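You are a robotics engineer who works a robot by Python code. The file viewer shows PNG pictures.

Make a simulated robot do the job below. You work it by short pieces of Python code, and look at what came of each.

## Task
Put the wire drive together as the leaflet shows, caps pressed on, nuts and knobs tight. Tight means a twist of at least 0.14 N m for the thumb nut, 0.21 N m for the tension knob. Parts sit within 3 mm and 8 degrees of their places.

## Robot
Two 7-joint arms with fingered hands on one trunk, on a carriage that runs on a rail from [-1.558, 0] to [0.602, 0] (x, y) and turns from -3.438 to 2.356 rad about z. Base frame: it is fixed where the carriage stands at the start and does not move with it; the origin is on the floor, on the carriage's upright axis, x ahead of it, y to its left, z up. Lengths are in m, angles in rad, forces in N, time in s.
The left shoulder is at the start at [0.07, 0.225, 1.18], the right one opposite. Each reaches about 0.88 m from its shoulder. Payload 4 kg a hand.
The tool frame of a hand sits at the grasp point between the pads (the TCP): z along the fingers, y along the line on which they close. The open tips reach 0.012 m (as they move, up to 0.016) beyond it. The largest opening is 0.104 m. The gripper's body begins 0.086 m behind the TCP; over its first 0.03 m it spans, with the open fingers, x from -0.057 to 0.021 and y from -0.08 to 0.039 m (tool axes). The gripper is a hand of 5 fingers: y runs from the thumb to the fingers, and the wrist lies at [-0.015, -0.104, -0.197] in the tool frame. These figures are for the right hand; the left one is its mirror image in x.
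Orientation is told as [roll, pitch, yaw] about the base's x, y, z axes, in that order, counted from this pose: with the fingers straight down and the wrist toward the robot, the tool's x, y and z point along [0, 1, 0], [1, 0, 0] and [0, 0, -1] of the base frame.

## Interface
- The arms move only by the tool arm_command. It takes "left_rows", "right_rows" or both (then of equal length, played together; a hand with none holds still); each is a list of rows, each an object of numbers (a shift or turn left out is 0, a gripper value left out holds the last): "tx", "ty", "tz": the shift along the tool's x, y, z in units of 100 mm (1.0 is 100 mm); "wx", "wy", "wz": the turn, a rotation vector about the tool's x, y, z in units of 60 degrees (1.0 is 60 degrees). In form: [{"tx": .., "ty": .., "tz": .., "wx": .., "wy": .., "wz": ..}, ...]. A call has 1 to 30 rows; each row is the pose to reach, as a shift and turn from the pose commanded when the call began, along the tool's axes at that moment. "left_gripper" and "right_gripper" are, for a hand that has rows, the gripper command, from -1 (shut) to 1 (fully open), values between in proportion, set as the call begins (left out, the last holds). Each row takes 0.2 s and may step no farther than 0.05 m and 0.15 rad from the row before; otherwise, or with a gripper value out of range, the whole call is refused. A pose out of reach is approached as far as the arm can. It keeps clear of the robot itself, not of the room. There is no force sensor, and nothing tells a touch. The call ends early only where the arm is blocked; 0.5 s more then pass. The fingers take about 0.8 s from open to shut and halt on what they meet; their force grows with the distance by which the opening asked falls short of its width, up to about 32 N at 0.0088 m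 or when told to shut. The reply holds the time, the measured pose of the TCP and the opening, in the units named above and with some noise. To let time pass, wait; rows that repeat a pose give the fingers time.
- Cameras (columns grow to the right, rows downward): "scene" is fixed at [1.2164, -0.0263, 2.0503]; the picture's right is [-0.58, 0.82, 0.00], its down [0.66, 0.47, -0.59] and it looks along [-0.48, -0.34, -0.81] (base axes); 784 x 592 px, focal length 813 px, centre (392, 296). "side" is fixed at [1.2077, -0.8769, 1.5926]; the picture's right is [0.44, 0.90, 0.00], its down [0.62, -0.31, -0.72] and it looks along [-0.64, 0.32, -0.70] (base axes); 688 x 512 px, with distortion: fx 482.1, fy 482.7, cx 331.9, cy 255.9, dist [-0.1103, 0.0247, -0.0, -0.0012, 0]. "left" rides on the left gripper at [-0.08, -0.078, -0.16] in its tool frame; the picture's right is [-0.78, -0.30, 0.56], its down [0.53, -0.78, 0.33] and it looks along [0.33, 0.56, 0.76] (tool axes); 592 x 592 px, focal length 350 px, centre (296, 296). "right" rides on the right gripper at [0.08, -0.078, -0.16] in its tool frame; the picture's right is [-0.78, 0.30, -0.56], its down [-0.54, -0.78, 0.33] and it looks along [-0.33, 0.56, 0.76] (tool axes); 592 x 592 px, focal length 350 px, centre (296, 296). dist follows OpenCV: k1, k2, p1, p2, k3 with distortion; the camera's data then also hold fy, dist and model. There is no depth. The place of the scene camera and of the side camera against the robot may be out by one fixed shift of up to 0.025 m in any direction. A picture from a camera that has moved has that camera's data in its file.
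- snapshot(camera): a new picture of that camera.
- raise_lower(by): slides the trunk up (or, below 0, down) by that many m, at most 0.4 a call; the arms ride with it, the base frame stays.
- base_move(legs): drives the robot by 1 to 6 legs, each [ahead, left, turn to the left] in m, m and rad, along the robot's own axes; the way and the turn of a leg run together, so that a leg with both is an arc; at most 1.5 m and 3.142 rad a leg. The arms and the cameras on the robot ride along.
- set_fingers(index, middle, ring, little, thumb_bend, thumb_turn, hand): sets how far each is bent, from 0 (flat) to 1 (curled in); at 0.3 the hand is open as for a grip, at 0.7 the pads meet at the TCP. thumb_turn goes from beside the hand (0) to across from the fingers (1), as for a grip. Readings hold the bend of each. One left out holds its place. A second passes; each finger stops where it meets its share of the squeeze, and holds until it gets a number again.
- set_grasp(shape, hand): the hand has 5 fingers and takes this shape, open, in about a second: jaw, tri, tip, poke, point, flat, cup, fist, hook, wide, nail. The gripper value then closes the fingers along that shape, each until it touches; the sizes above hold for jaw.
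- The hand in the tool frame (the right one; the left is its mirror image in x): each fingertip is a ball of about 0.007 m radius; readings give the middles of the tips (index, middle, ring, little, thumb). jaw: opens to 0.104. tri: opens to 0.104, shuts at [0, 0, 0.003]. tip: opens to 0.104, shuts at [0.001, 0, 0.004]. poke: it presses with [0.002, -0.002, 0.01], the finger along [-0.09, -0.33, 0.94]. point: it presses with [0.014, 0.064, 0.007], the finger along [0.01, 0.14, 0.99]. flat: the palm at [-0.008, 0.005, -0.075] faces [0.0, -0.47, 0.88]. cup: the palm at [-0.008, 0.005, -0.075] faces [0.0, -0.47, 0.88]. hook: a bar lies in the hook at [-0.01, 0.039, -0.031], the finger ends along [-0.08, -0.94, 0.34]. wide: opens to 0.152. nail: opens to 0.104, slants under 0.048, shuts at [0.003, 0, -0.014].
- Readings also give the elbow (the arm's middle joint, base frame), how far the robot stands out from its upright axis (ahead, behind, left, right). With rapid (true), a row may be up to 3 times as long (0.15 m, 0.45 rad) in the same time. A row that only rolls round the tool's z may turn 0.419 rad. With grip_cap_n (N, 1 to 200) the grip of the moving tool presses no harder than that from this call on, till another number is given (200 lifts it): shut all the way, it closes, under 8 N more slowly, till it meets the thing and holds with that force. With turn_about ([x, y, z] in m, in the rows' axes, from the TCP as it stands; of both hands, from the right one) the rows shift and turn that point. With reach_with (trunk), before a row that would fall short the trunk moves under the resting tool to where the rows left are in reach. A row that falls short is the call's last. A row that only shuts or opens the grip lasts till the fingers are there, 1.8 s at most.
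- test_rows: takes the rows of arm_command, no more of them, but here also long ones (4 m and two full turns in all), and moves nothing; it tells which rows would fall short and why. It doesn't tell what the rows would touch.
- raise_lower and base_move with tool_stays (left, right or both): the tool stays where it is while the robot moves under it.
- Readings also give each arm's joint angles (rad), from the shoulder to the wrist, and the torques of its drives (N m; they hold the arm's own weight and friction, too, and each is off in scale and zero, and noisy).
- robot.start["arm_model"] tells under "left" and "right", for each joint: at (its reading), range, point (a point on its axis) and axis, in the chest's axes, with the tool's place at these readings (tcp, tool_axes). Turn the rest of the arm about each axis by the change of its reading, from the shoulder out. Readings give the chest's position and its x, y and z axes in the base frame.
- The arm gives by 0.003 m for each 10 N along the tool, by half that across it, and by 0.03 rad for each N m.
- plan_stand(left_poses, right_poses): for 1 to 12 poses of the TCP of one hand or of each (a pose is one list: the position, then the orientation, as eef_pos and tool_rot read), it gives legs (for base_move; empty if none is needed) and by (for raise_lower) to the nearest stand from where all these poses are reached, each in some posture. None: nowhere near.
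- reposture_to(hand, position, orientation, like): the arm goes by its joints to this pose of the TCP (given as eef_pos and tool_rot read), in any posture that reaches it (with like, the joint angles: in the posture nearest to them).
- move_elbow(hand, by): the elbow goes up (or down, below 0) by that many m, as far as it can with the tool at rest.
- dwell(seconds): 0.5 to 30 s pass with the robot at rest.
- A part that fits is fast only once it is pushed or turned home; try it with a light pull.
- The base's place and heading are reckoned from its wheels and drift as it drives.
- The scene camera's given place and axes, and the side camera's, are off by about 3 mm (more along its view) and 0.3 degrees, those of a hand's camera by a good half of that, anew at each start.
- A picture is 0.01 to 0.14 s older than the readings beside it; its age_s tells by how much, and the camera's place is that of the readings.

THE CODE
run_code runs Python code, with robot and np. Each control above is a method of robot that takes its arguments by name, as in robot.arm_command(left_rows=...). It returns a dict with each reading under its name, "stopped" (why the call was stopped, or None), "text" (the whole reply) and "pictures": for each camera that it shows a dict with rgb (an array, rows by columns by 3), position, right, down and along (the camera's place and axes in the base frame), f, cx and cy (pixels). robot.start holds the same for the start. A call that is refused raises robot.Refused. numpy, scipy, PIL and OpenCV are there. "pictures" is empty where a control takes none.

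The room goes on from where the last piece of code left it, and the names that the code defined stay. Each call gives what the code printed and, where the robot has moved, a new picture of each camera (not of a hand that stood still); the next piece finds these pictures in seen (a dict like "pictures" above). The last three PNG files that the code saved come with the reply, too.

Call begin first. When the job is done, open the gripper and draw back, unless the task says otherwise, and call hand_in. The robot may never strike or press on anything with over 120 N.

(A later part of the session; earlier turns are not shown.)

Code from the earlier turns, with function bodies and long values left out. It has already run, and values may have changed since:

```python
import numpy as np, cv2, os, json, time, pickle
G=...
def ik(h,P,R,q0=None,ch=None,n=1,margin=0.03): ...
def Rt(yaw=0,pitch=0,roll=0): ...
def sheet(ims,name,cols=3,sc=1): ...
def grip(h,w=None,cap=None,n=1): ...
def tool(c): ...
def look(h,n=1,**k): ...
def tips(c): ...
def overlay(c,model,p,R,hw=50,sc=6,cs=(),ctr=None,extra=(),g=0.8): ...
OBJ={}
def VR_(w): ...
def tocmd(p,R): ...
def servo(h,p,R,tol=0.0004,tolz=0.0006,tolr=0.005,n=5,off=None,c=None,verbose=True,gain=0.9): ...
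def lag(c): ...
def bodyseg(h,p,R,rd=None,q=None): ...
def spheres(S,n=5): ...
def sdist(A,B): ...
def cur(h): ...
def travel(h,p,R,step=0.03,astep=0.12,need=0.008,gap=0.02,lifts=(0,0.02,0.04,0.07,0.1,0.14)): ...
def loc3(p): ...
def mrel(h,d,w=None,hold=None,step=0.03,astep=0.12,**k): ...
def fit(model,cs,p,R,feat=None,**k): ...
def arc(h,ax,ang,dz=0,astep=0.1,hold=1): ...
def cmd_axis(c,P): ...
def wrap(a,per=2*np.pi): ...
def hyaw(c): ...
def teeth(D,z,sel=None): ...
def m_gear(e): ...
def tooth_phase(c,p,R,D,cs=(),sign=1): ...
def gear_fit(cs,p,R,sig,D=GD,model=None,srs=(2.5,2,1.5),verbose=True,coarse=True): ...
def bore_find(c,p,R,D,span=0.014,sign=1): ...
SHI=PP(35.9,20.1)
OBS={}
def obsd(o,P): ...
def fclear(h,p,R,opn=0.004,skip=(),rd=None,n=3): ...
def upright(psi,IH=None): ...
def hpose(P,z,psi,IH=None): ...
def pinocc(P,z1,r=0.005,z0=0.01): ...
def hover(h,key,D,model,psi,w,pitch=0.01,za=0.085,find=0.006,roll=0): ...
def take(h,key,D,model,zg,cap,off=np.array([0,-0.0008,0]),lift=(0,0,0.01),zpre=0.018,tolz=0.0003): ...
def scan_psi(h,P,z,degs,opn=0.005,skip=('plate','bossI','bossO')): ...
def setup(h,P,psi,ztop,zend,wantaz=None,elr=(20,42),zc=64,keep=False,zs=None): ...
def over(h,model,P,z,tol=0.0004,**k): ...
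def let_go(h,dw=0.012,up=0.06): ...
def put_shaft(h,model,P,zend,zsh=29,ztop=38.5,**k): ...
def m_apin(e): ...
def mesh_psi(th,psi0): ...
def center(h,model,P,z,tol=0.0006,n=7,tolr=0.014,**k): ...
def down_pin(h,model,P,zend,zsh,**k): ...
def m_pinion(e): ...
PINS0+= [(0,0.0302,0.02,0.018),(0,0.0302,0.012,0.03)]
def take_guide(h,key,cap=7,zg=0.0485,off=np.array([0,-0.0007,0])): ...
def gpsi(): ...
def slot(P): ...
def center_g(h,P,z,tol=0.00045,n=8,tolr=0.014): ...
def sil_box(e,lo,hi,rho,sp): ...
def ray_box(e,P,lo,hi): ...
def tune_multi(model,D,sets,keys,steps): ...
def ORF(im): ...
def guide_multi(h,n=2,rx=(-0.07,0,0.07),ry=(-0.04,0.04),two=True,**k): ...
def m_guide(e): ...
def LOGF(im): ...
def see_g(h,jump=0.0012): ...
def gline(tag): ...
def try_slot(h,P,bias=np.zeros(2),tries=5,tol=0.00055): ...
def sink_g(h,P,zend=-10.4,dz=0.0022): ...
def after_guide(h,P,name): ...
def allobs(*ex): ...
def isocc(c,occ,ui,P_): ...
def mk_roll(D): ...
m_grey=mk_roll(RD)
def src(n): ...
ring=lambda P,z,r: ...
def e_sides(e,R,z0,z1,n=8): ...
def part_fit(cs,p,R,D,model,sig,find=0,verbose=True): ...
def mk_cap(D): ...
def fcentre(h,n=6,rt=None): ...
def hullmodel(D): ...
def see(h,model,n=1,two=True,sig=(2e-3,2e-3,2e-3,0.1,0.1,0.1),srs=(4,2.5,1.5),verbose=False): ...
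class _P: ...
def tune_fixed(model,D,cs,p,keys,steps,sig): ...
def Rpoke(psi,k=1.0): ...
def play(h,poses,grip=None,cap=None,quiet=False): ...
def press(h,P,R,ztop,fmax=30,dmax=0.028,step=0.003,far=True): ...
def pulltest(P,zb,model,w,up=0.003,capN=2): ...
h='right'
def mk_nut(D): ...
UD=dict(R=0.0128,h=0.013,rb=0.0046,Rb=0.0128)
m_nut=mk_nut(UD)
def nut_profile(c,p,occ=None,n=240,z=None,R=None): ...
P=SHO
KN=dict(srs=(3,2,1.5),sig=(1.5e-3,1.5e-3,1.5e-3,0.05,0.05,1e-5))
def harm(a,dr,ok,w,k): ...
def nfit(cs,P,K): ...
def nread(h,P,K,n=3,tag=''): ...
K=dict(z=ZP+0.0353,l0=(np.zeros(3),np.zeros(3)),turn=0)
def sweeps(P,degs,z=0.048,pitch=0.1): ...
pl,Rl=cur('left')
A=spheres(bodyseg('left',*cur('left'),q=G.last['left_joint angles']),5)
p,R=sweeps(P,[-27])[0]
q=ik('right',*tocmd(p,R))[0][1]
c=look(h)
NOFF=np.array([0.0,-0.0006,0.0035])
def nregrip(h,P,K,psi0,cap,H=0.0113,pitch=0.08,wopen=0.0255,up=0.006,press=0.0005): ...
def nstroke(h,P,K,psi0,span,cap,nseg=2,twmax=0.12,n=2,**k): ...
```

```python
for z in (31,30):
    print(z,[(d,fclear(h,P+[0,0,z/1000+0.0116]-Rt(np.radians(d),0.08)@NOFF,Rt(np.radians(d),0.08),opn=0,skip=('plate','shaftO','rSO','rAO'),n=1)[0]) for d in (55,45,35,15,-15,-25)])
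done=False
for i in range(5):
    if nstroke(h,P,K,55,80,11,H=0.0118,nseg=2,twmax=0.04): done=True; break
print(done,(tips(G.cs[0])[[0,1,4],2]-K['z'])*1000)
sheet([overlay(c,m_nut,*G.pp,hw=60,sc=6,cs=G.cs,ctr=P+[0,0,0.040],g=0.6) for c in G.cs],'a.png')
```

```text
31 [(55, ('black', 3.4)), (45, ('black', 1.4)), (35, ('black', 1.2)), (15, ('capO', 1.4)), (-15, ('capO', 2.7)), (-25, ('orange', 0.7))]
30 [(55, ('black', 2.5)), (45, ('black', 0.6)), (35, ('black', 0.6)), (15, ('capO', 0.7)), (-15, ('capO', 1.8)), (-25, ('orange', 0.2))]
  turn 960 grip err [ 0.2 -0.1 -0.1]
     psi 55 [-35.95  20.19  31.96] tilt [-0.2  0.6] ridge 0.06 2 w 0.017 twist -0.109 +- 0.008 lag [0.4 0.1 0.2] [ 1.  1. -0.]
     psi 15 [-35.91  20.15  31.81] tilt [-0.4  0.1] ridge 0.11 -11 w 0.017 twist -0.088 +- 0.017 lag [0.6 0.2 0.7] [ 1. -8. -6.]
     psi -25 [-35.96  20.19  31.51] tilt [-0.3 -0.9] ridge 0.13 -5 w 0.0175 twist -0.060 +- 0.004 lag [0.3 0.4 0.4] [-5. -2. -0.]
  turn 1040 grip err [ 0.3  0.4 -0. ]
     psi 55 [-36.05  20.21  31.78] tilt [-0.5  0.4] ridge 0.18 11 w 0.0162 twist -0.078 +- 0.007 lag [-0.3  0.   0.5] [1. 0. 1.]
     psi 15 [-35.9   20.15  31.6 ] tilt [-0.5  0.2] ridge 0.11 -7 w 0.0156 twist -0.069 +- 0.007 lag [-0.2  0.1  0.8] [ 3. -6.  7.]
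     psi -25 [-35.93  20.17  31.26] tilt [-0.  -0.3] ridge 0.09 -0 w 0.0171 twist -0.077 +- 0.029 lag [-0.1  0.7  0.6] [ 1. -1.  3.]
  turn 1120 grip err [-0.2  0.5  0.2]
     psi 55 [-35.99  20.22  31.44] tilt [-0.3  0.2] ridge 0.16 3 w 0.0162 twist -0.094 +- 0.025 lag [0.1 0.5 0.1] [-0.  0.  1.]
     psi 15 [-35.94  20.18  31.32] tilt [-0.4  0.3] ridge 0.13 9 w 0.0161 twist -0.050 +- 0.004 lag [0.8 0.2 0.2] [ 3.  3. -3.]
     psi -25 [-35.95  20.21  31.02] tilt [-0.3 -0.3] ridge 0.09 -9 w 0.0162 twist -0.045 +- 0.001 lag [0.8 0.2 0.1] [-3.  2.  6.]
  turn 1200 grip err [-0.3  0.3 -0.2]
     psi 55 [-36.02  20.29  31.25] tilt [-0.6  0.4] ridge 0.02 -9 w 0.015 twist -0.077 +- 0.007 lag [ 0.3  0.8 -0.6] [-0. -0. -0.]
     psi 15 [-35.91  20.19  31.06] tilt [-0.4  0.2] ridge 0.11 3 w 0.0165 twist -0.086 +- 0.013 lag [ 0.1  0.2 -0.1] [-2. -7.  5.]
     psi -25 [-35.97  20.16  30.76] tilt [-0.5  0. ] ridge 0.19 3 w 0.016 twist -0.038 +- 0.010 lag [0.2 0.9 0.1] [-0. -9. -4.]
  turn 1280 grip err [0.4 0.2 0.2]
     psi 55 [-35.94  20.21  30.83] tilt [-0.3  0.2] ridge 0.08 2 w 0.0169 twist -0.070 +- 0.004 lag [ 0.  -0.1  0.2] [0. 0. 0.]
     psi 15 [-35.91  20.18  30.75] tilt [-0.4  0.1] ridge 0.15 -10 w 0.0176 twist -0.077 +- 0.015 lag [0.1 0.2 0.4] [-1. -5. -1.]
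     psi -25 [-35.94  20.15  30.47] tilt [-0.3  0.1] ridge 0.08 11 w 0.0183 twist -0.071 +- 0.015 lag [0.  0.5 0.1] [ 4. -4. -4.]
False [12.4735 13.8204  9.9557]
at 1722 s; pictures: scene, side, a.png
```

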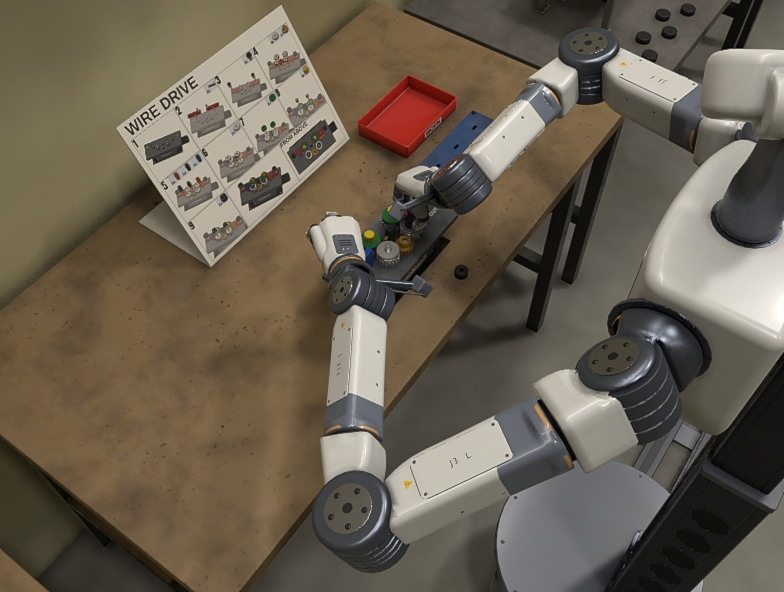

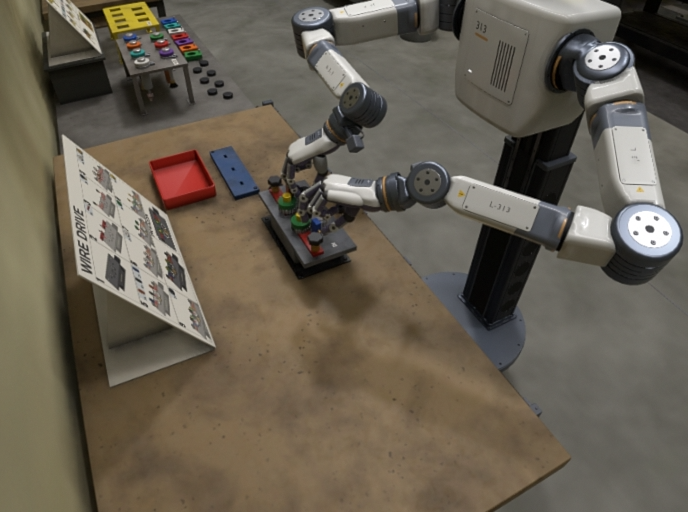

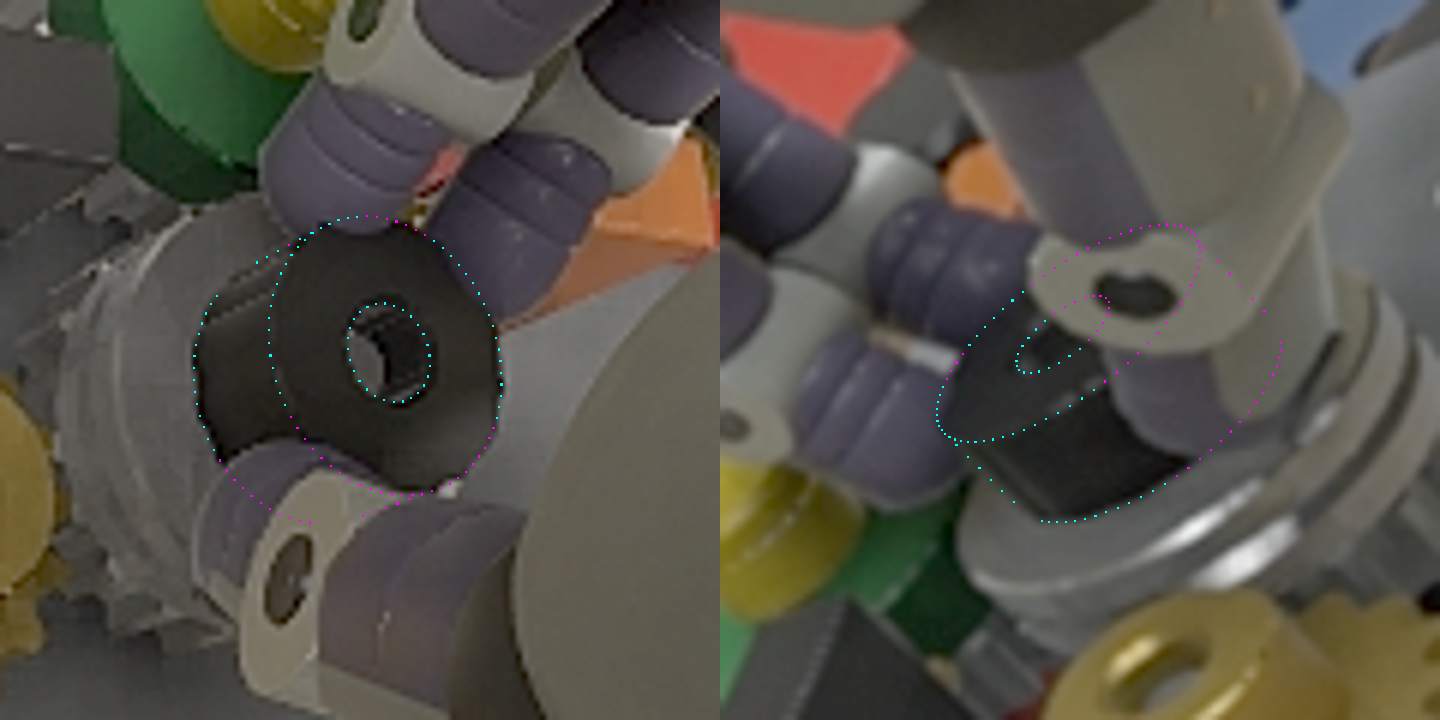

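```python
done=False
for i in range(4):
    if nstroke(h,P,K,55,76,12,H=0.0113,nseg=4,twmax=0.03): done=True; break
print(done,(tips(G.cs[0])[[0,1,4],2]-K['z'])*1000,G.last['chest position'])
sheet([overlay(c,m_nut,*G.pp,hw=60,sc=6,cs=G.cs,ctr=P+[0,0,0.040],g=0.6) for c in G.cs],'a.png')
```

```text
turn 1360 grip err [ 0.1 -0.1 -0. ]
     psi 55 [-36.04  20.26  30.79] tilt [-0.6  0.4] ridge 0.11 -10 w 0.0176 twist -0.110 +- 0.015 lag [-0.5  0.1  0.4] [ 0. -0. -2.]
     psi 36 [-35.9   20.19  30.6 ] tilt [-0.4  0. ] ridge 0.09 -2 w 0.0171 twist -0.075 +- 0.023 lag [-0.4  0.2  0.4] [ 1. -4.  0.]
     psi 17 [-35.86  20.18  30.62] tilt [-0.4  0.1] ridge 0.12 1 w 0.0163 twist -0.101 +- 0.021 lag [-0.3  0.2  0.2] [ 3. -3.  2.]
     psi -2 [-35.85  20.26  30.78] tilt [-0.5  0.1] ridge 0.09 5 w 0.0176 twist -0.060 +- 0.001 lag [-0.6  0.6  0.2] [ 2. -3. -0.]
     psi -21 [-35.91  20.25  30.49] tilt [-1.  -0.3] ridge 0.15 10 w 0.0176 twist -0.041 +- 0.001 lag [-0.3  0.8  0.2] [ 9.  1. -2.]
  turn 1436 grip err [-0.3 -0.3 -0.3]
     psi 55 [-36.09  20.34  30.73] tilt [-0.6  0.4] ridge 0.09 -11 w 0.0194 twist -0.049 +- 0.011 lag [0.1 0.2 0.1] [1. 0. 1.]
     psi 36 [-35.98  20.26  30.59] tilt [-0.8  0.1] ridge 0.22 5 w 0.0178 twist -0.017 +- 0.020 lag [ 0.6 -0.   0.6] [ 1. -7.  7.]
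     psi 18 [-35.93  20.23  30.52] tilt [-0.8 -0. ] ridge 0.12 -7 w 0.018 twist 0.078 +- 0.036 lag [0.4 0.3 0.8] [-3. -3. 14.]
True [11.9154 11.8515 10.3403] [0.4635, -0.0002, 1.2371]
at 1758 s; pictures: scene, right, side, a.png
```

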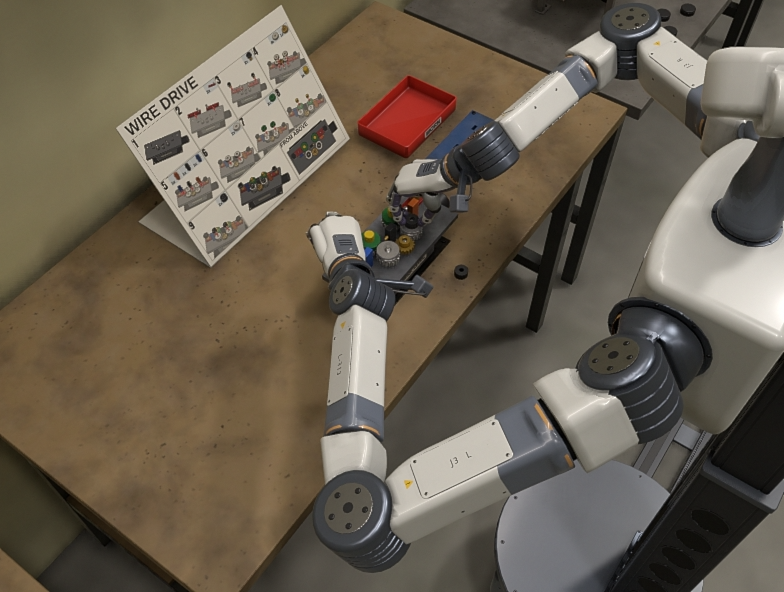

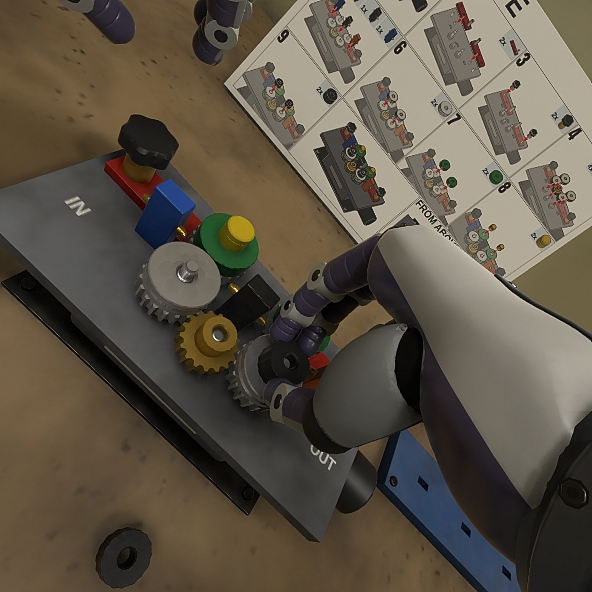

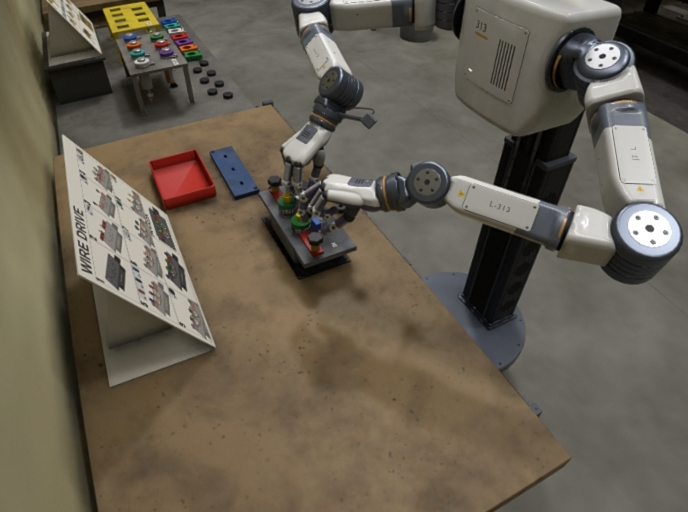

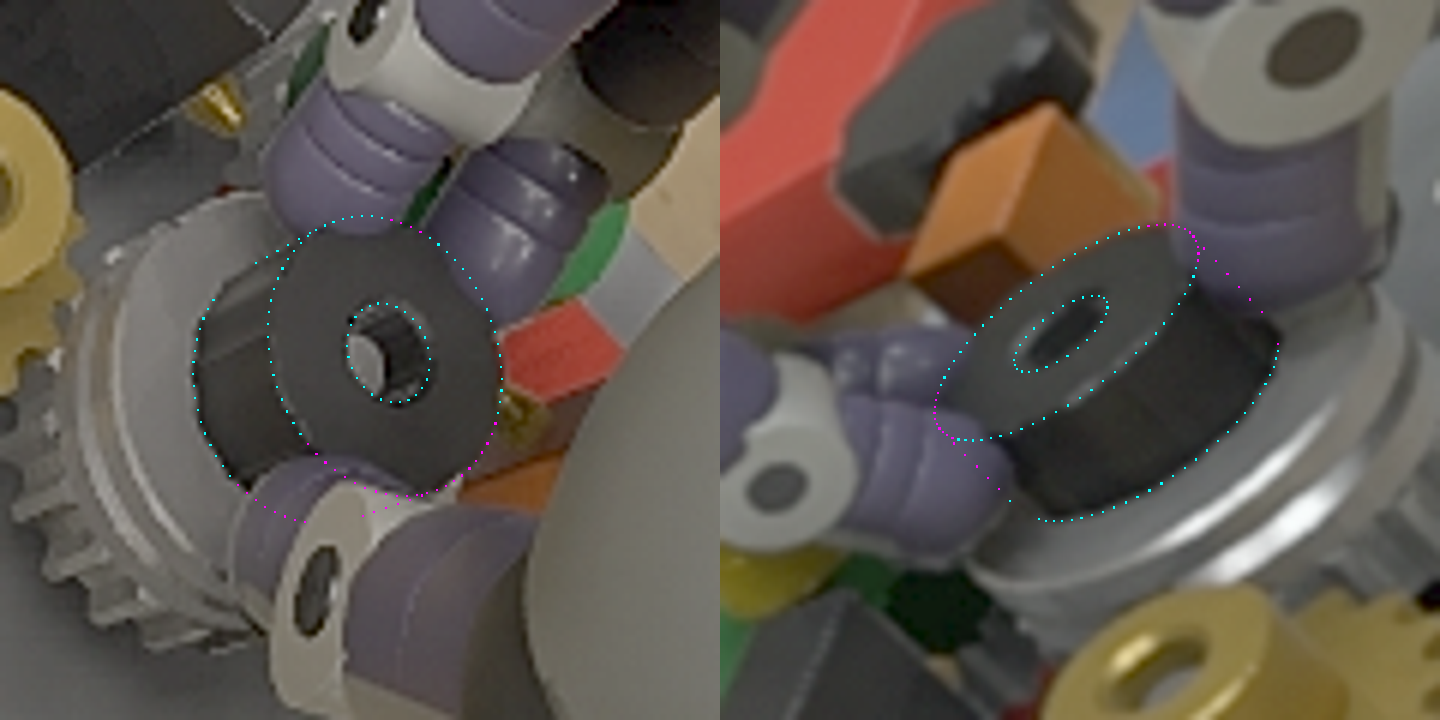

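```python
grip(h,None,cap=19); nread(h,P,K,n=4,tag='harder')
for i in range(5):
    arc(h,G.ax,-np.radians(7)); K['turn']+=7; tw=nread(h,P,K,n=4,tag='  ')
    print('        tips',(np.array(G.last[h+'_fingertips'])[[0,1,4]]*1000).round(1).tolist(),G.last[h+'_joint torques'][4:])
    if tw>0.21 or not G.ok: break
sheet([overlay(c,m_nut,*G.pp,hw=60,sc=6,cs=G.cs,ctr=P+[0,0,0.040],g=0.6) for c in G.cs],'a.png')
```

```text
harder psi 17 [-35.96  20.16  30.31] tilt [-0.6  0.1] ridge 0.18 -8 w 0.0173 twist 0.095 +- 0.002 lag [0.1 0.3 0.7] [-3. -2.  7.]
     psi 11 [-35.97  20.13  30.33] tilt [-0.8  0.1] ridge 0.12 11 w 0.0172 twist 0.156 +- 0.015 lag [-0.1  0.4  0.6] [-1. -3. 21.]
        tips [[10.0, 12.5, 4.2], [-9.9, 14.4, 2.9], [-0.4, -18.1, 1.6]] [-1.15, -0.08, 0.17]
     psi 4 [-35.98  20.17  30.34] tilt [-0.3  0.3] ridge 0.09 4 w 0.0172 twist 0.216 +- 0.018 lag [0.4 0.4 0.5] [ 0. -2. 16.]
        tips [[8.0, 14.4, 3.3], [-9.9, 14.4, 2.9], [-0.4, -18.1, 1.6]] [-0.8, -0.46, 0.17]
at 1766 s; pictures: scene, right, side, a.png
```

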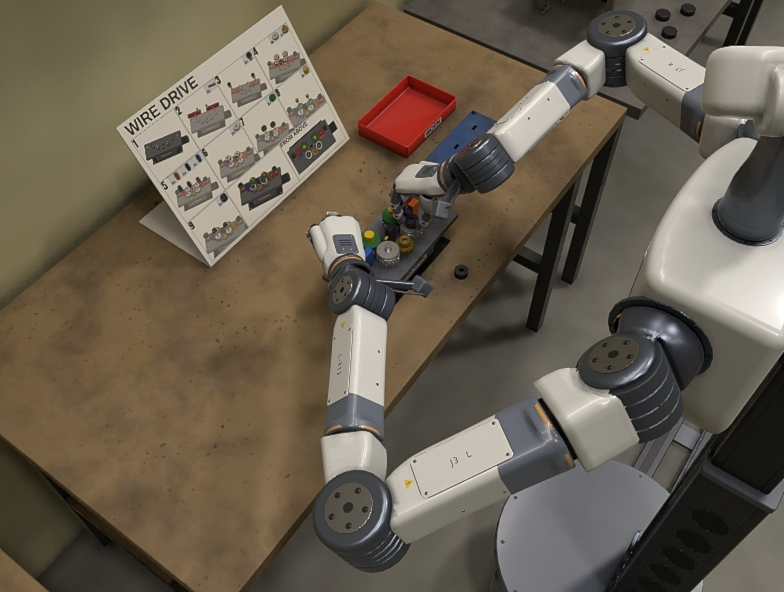

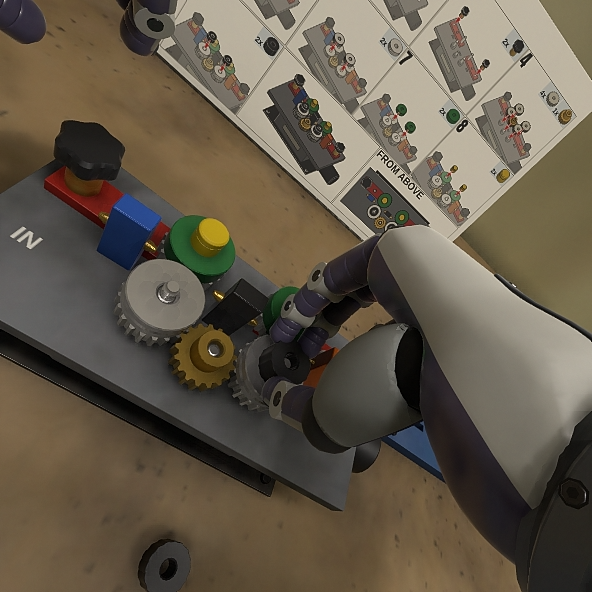

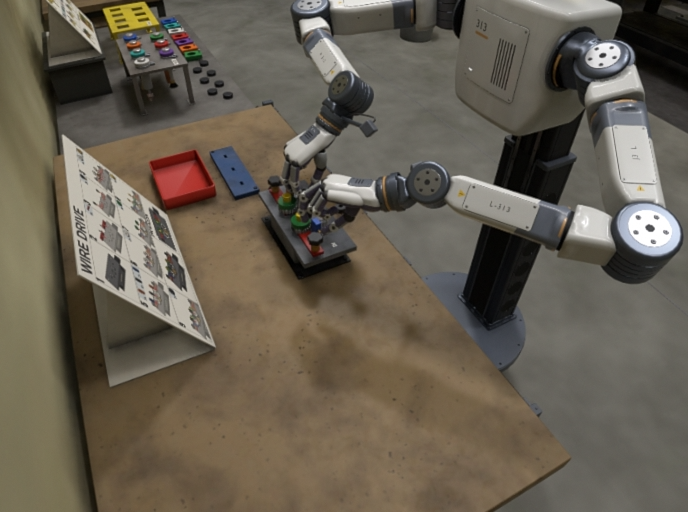

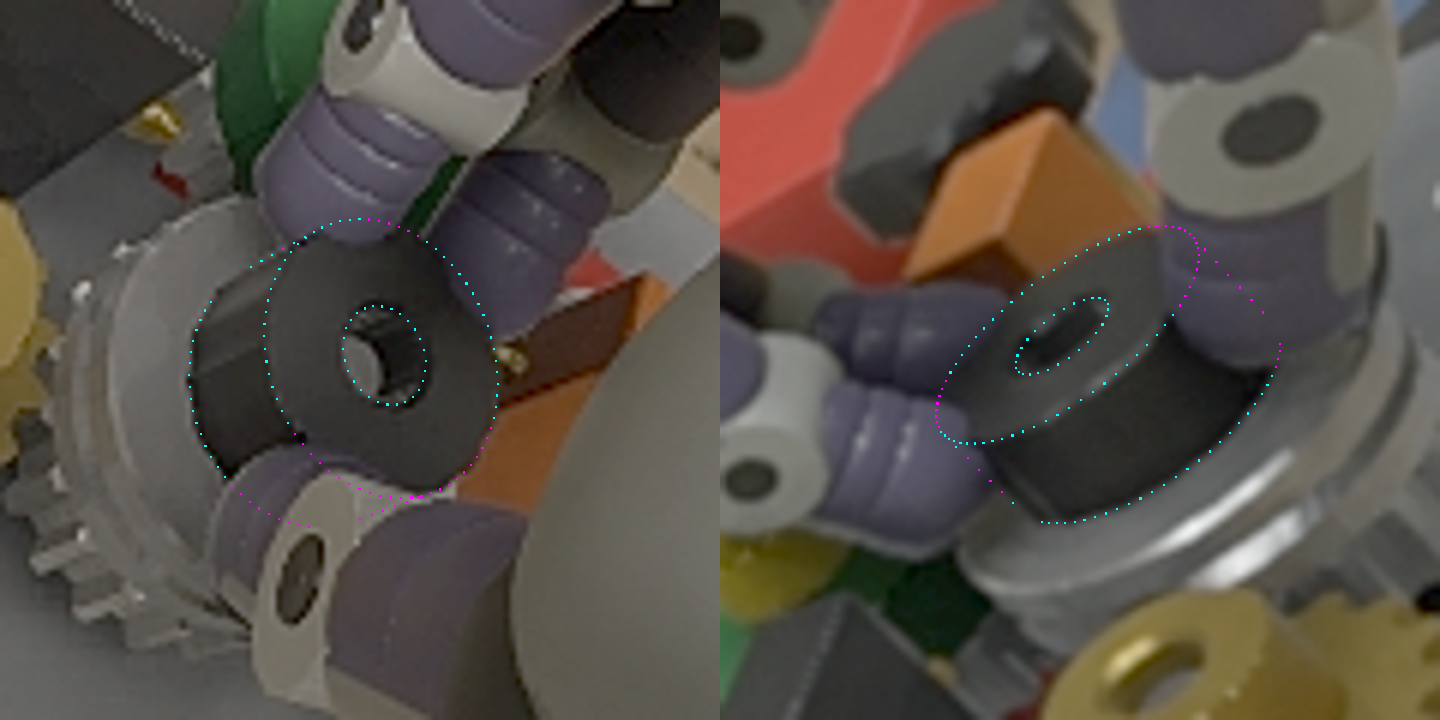

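```python
grip(h,0.0255); nread(h,P,K,n=4,tag='open')
mrel(h,[0,0,0.008],step=0.004); nread(h,P,K,n=4,tag='up')
mrel(h,[0,0,0.035],step=0.012); nread(h,P,K,n=1,tag='clear')
cs=G.cs; pg=fit(m_grey,cs,P+[0,0,0.018],np.eye(3),sig=(4e-4,4e-4,2e-3,0.03,0.03,1e-5),srs=(2,1.5)); print('grey',loc3(pg[0]))
sheet([overlay(c,None,*G.pp,hw=70,sc=6,cs=G.cs,ctr=P+[0,0,0.035],g=0.6) for c in G.cs],'a.png')
```

```text
open psi 3 [-35.92  20.11  30.5 ] tilt [-0.9  0.2] ridge 0.15 10 w 0.0271 twist -0.084 +- 0.009 lag [-0.2  0.2  0.5] [ 0. -2.  5.]
  up psi 3 [-35.94  20.19  30.35] tilt [-0.5  0.1] ridge 0.16 6 w 0.0271 twist -0.074 +- 0.009 lag [0.1 0.3 0.2] [-0. -3.  5.]
  clear psi 3 [-35.99  20.18  30.32] tilt [-0.2 -0.1] ridge 0.16 8 w 0.0271 twist -0.073 +- 0.000 lag [-0.6  1.3  0.4] [-0. -2.  5.]
fit p [ 0.4162 -0.5504  0.9306] rv deg [-0.69  0.96 -0.01] n/med [(90, 0.18), (82, 0.28)]
grey [-35.84  20.15  17.83]
at 1773 s; pictures: scene, right, side, a.png
```

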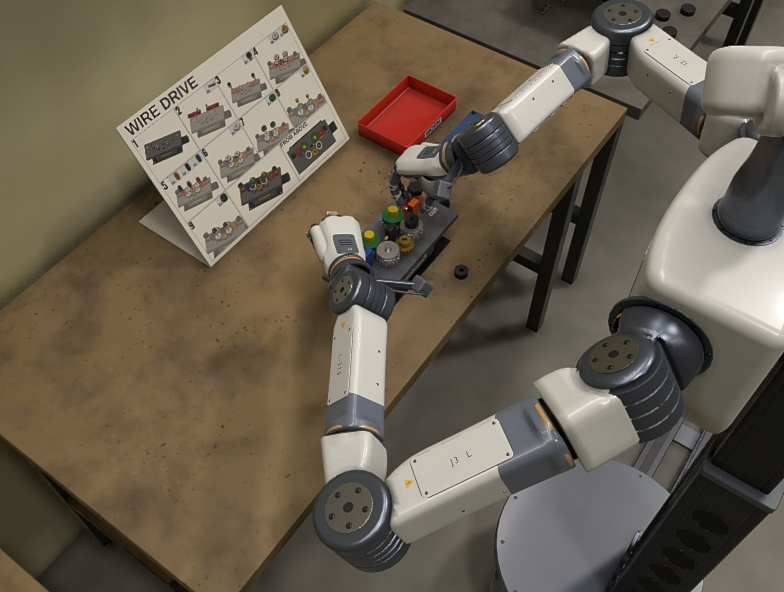

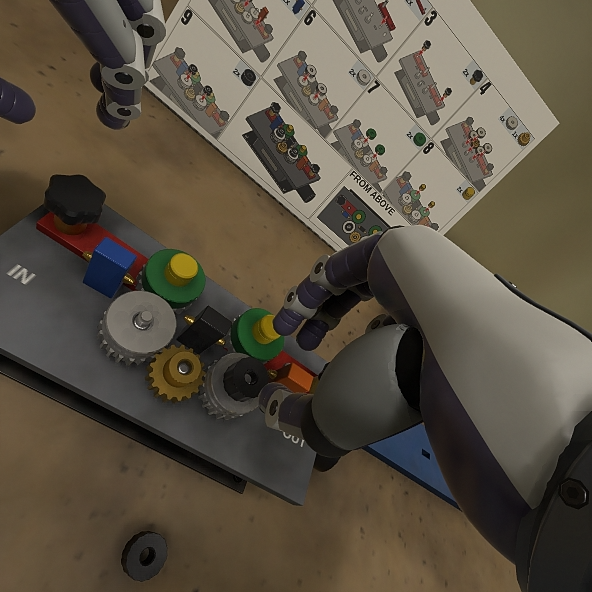

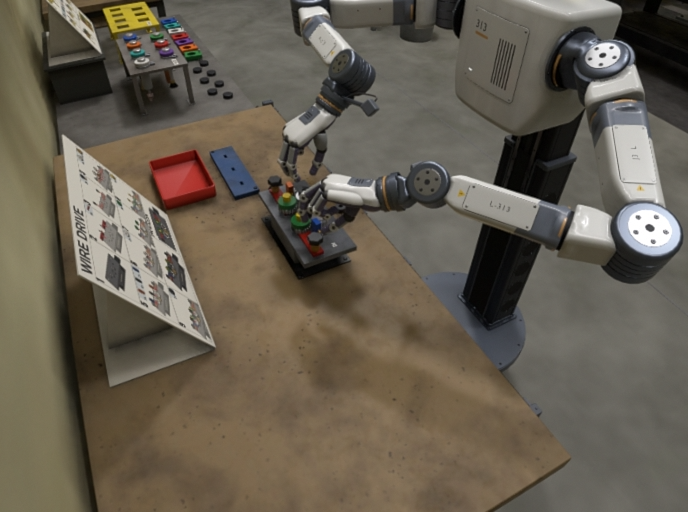

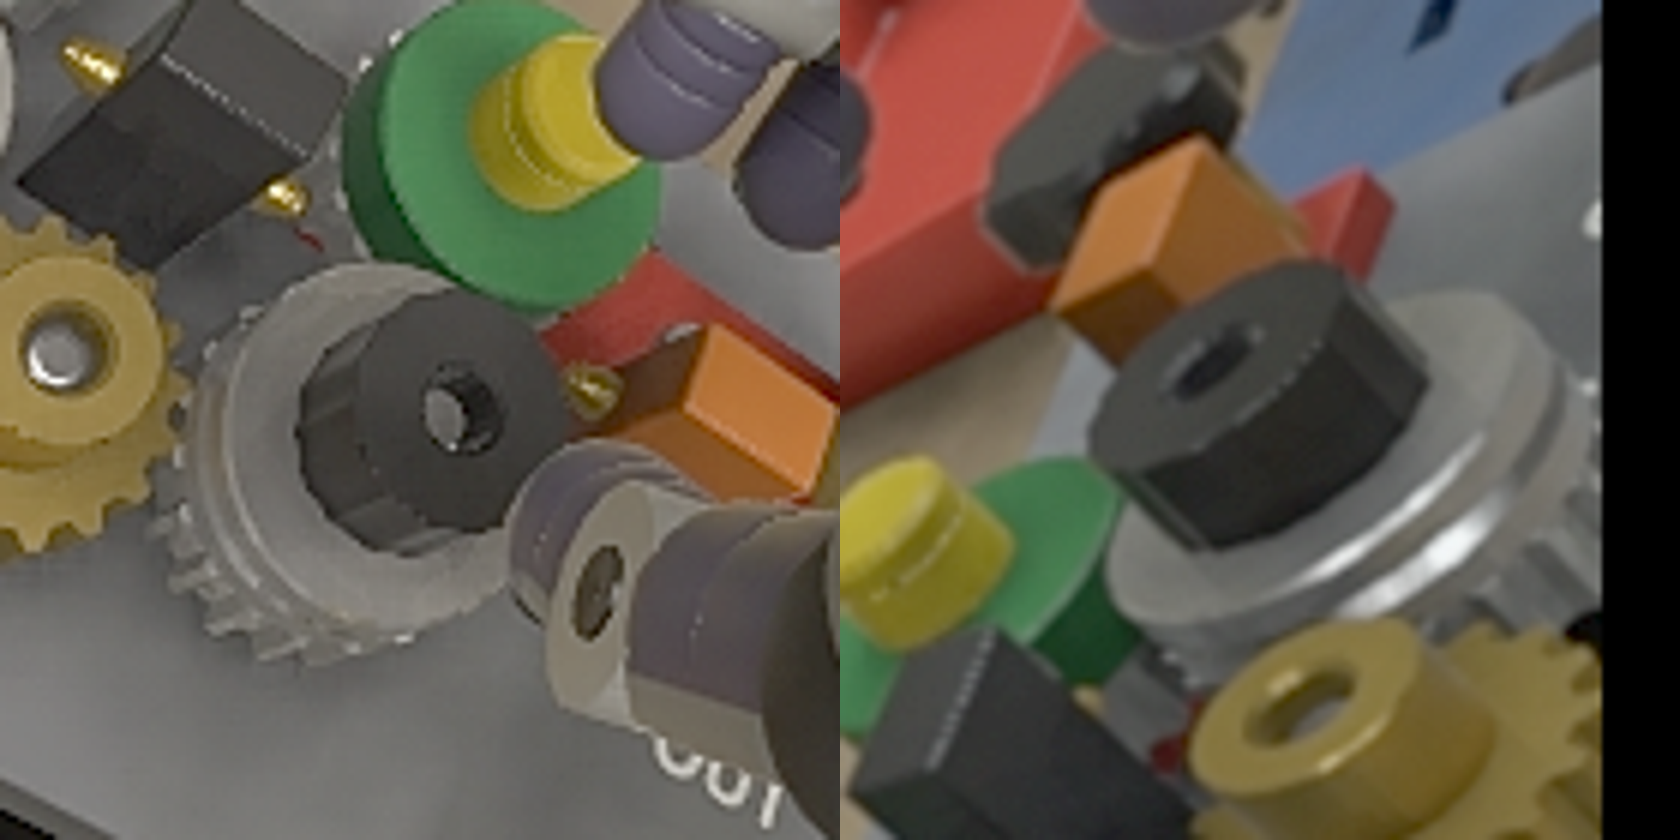

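```python
OBS['nutO']=('c',-35.9,20.1,13,30,44); PINS0.append((-0.036,0.02,0.015,0.045))
G.occO=[]; grip(h,0.036,cap=7)
pa=OBJ['nutA'][0]
for d in (30,45,60,75,90):
    for roll in (0,):
        R=Rt(np.radians(d),0.01,roll)
        for dz in (0.0135,0.07):
            p=pa+[0,0,dz]; e,q=ik(h,*tocmd(p,R))[0]; print(d,roll,dz,round(e,4),q.round(2),fclear(h,p,R,opn=0,n=2))
```

```text
30 0 0.0135 0.0 [ 1.28  0.72 -1.85  2.12  0.48 -1.    1.25] [('plate', 5.5), ('gSO', 31.9)]
30 0 0.07 0.0 [ 1.38  0.75 -1.78  2.21  0.63 -1.07  1.2 ] [('plate', 17.7), ('rSO', 28.5)]
45 0 0.0135 0.0 [ 1.36  0.76 -1.92  2.08  0.62 -0.76  0.95] [('plate', 9.6), ('rSO', 23.4)]
45 0 0.07 0.0 [ 1.43  0.8  -1.83  2.16  0.79 -0.84  0.87] [('plate', 21.0), ('rSO', 34.1)]
60 0 0.0135 0.0001 [ 1.41  0.76 -1.96  2.01  0.9  -0.57  0.52] [('plate', 8.4), ('rSO', 17.5)]
60 0 0.07 0.0 [ 1.45  0.82 -1.82  2.09  1.06 -0.7   0.42] [('plate', 26.4), ('rSO', 39.9)]
75 0 0.0135 0.0 [ 1.23  0.79 -1.7   1.92  1.31 -0.66 -0.17] [('plate', 10.0), ('rSO', 17.1)]
75 0 0.07 0.0 [ 1.26  0.82 -1.57  2.    1.37 -0.8  -0.15] [('plate', 33.7), ('rSO', 39.3)]
90 0 0.0135 0.0 [ 1.03  0.75 -1.41  1.82  1.52 -0.9  -0.65] [('plate', 14.3), ('rSO', 22.2)]
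90 0 0.07 0.0 [ 1.09  0.77 -1.34  1.9   1.56 -1.   -0.58] [('plate', 41.7), ('rSO', 42.6)]
at 1774 s; pictures: scene, right, side
```

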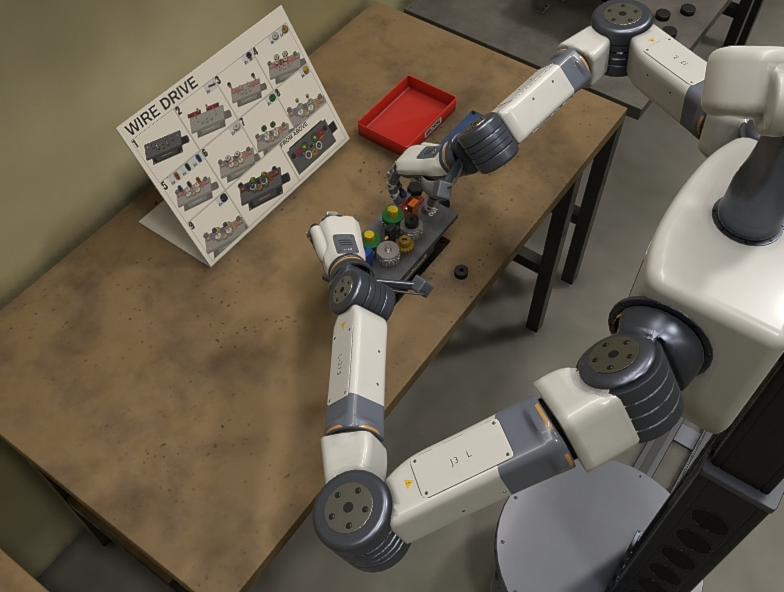

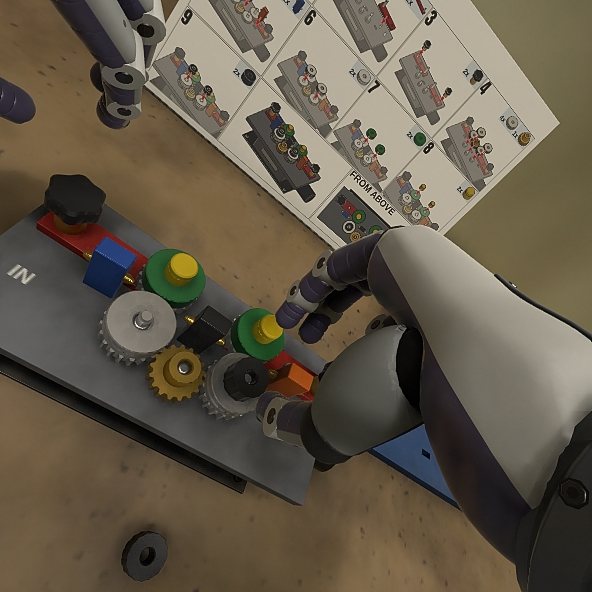

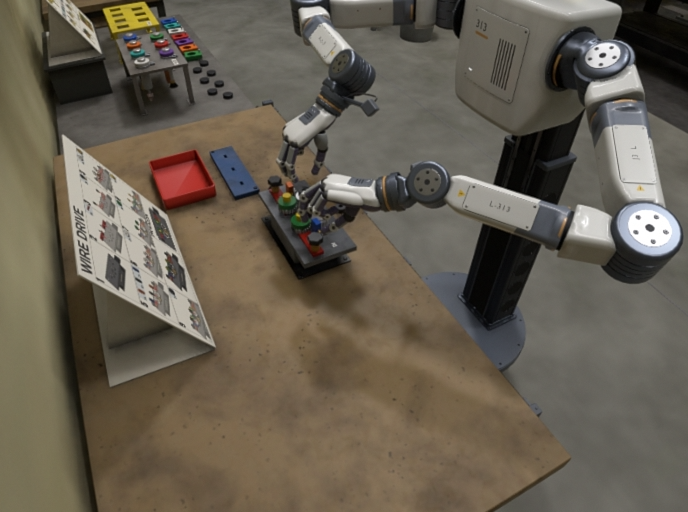

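```python
pl,Rl=cur('left'); travel('left',pl+[0.07,0,0.02],Rl,step=0.02)
Rg=Rt(np.radians(50),0.01); travel(h,pa+[0,0,0.15],Rg,step=0.025); mrel(h,[0,0,-0.04],step=0.015)
hover(h,'nutA',UD,m_nut,np.radians(50),0.036,za=0.07,find=0)
take(h,'nutA',UD,m_nut,0.0135,7,off=np.array([0,-0.0008,0]))
print(np.array(G.last['right_fingertips']).round(4))
```

```text
fit p [ 0.3972 -0.451   0.8507] rv deg [ 0. -0.  0.] n/med [(134, 0.26)]
moved by [ 0.2 -0.5  0. ] n 170
servo right it 1 err mm [-0.23 -0.31  0.24] mrad [ 0.1  0.2 -1.3]
fit p [ 0.3973 -0.451   0.8507] rv deg [ 0. -0.  0.] n/med [(121, 0.18)]
servo right it 2 err mm [-0.28 -0.24 -0.28] mrad [ 0.1 -0.3 -0.9]
fit p [ 0.3971 -0.4509  0.8507] rv deg [-0. -0.  0.] n/med [(99, 0.28)]
shut 0.0195 in hand [ 0.29 -1.4  13.5 ] [9.5 9.2 9.9]
fit p [ 0.3972 -0.4506  0.8611] rv deg [ 0.5  -0.44  0.02] n/med [(99, 0.31)]
lifted 10.4 0.0195 in hand [ 0.63 -1.61 13.25]
[[ 0.0086  0.0143  0.0037]
 [-0.0078  0.0155  0.0039]
 [-0.0256 -0.0042 -0.0661]
 [-0.0364 -0.005  -0.0708]
 [ 0.0007 -0.0203  0.0034]]
at 1788 s; pictures: scene, right, left, side, a.png
```

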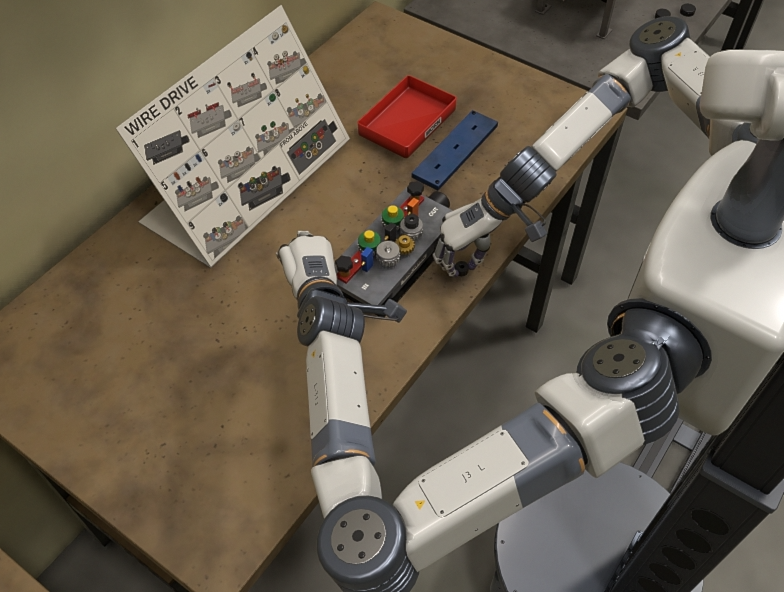

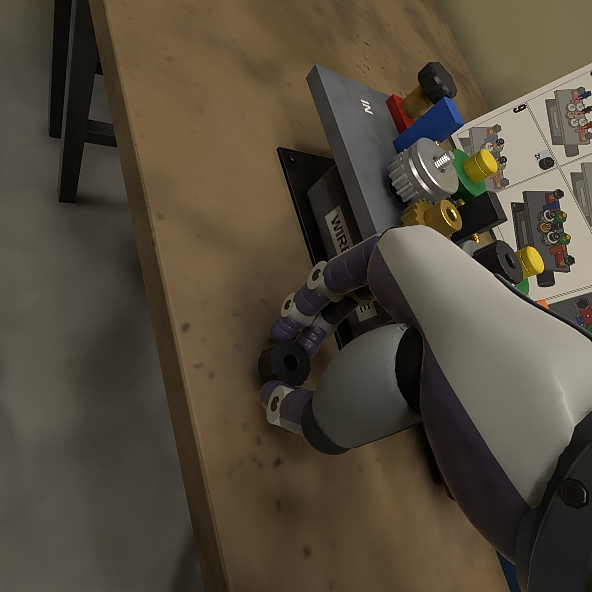

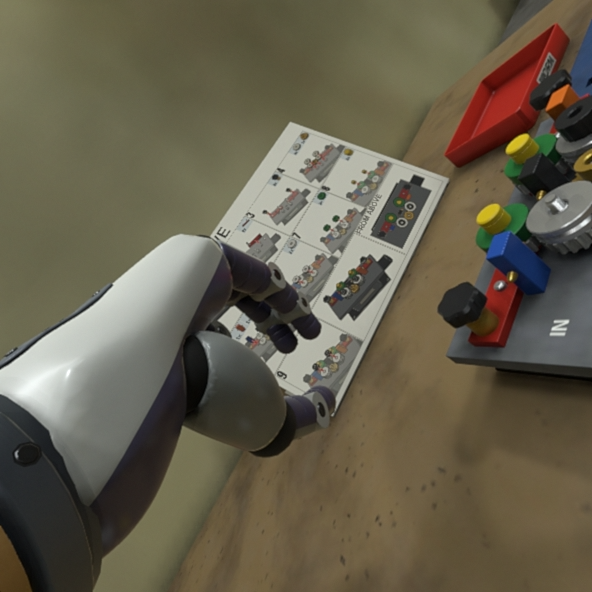

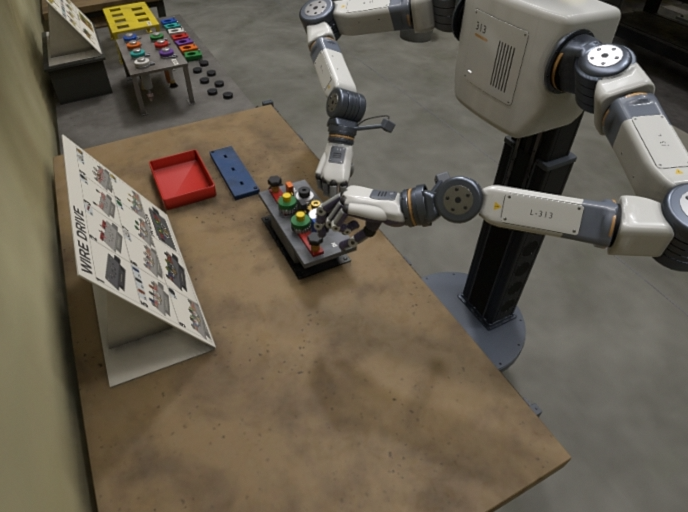

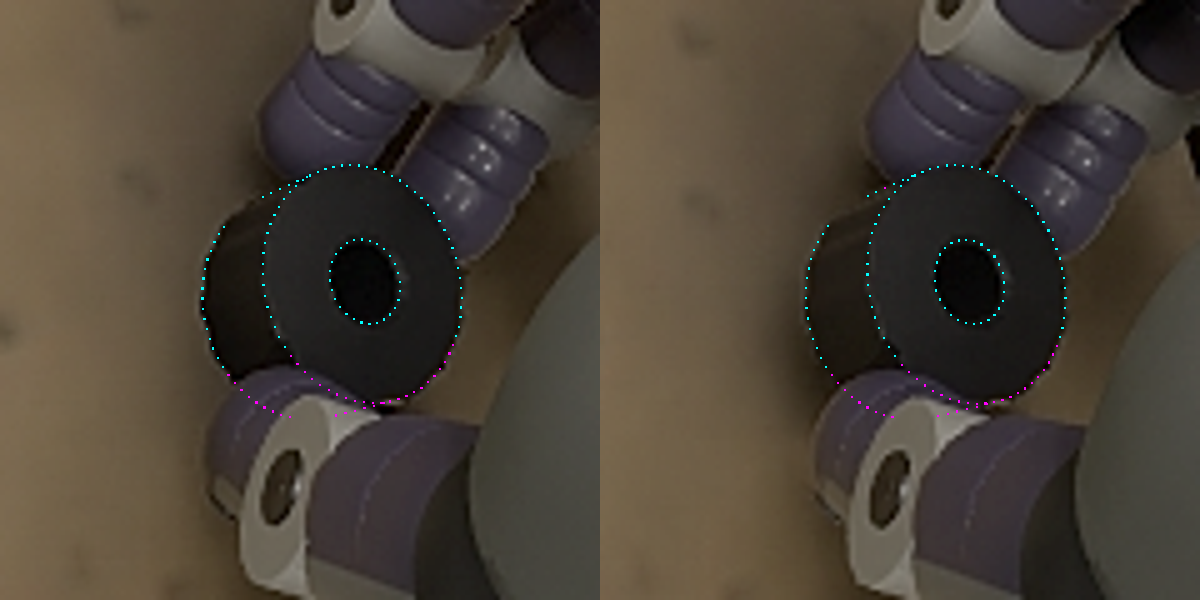

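```python
mrel(h,[0,0.003,0.03],step=0.008,hold=0); mrel(h,[0,0,0.10],step=0.014)
pl,Rl=cur('left'); travel('left',pl+[0.0,0,-0.02],Rl,step=0.02)
P=SHI; psi=np.radians(55)
setup(h,P,psi,38.5,34,zc=62,keep=True)
A=spheres(bodyseg('left',*cur('left'),q=G.last['left_joint angles']),5)
for d,(p,R) in zip((55,0,-25,-35),sweeps(P,(55,0,-25,-35))):
    e,q=ik('right',*tocmd(p,R))[0]; print(d,round(e,4),q.round(2),round(sdist(spheres(bodyseg('right',p,R,q=q),5),A),3))
G.occS=[]; G.occO=allobs('shaftI','gSI','rSI')
pp=see(h,m_nut,n=2,srs=(5,3,2,1.5),sig=KN['sig'],verbose=True); print(loc3(pp[0]),(G.IH[0]*1000).round(2))
if G.fitq[0][1]<0.5 and np.linalg.norm((pp[0]-P)[:2])<0.006:
    ok=center(h,m_nut,P,42,tol=0.0007,tolr=0.02,**KN); print(ok,(G.IH[0]*1000).round(2))
sheet([overlay(c,m_nut,*G.pp,hw=60,sc=6,cs=G.cs,ctr=P+[0,0,0.044],extra=[ring(P,0.0385,0.004),ring(P,0.029,0.0198)],g=0.6) for c in G.cs],'a.png')
```

```text
55 0.0 [ 1.46  0.52 -1.69  1.75  1.15 -0.72  0.44] 0.087
0 0.0 [ 1.41  0.3  -1.65  1.81  0.64 -1.48  1.6 ] 0.072
-25 0.0 [ 1.46  0.14 -1.71  1.67  0.76 -1.74  1.98] 0.035
-35 0.0 [ 1.48  0.07 -1.73  1.58  0.85 -1.82  2.11] 0.018
fit p [ 0.4909 -0.555   0.9756] rv deg [-0.77  0.37  4.95] n/med [(100, 0.26), (108, 0.57)]
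[38.88 15.46 62.83] [ 0.96 -1.67 13.  ]
  at [35.12 20.17 43.13] err [-0.78  0.07  1.13] deg [-0.8   0.41 -0.  ] [(97, 0.28), (103, 0.42)] w 0.0191
  at [36.63 20.25 42.62] err [0.73 0.15 0.62] deg [ 0.22  0.04 -0.  ] [(98, 0.33), (110, 0.36)] w 0.0191
  at [35.91 20.06 42.56] err [ 0.01 -0.04  0.56] deg [ 0.61  0.46 -0.  ] [(99, 0.3), (111, 0.33)] w 0.0191
True [ 0.77 -2.19 12.62]
at 1798 s; pictures: scene, right, left, side, a.png
```

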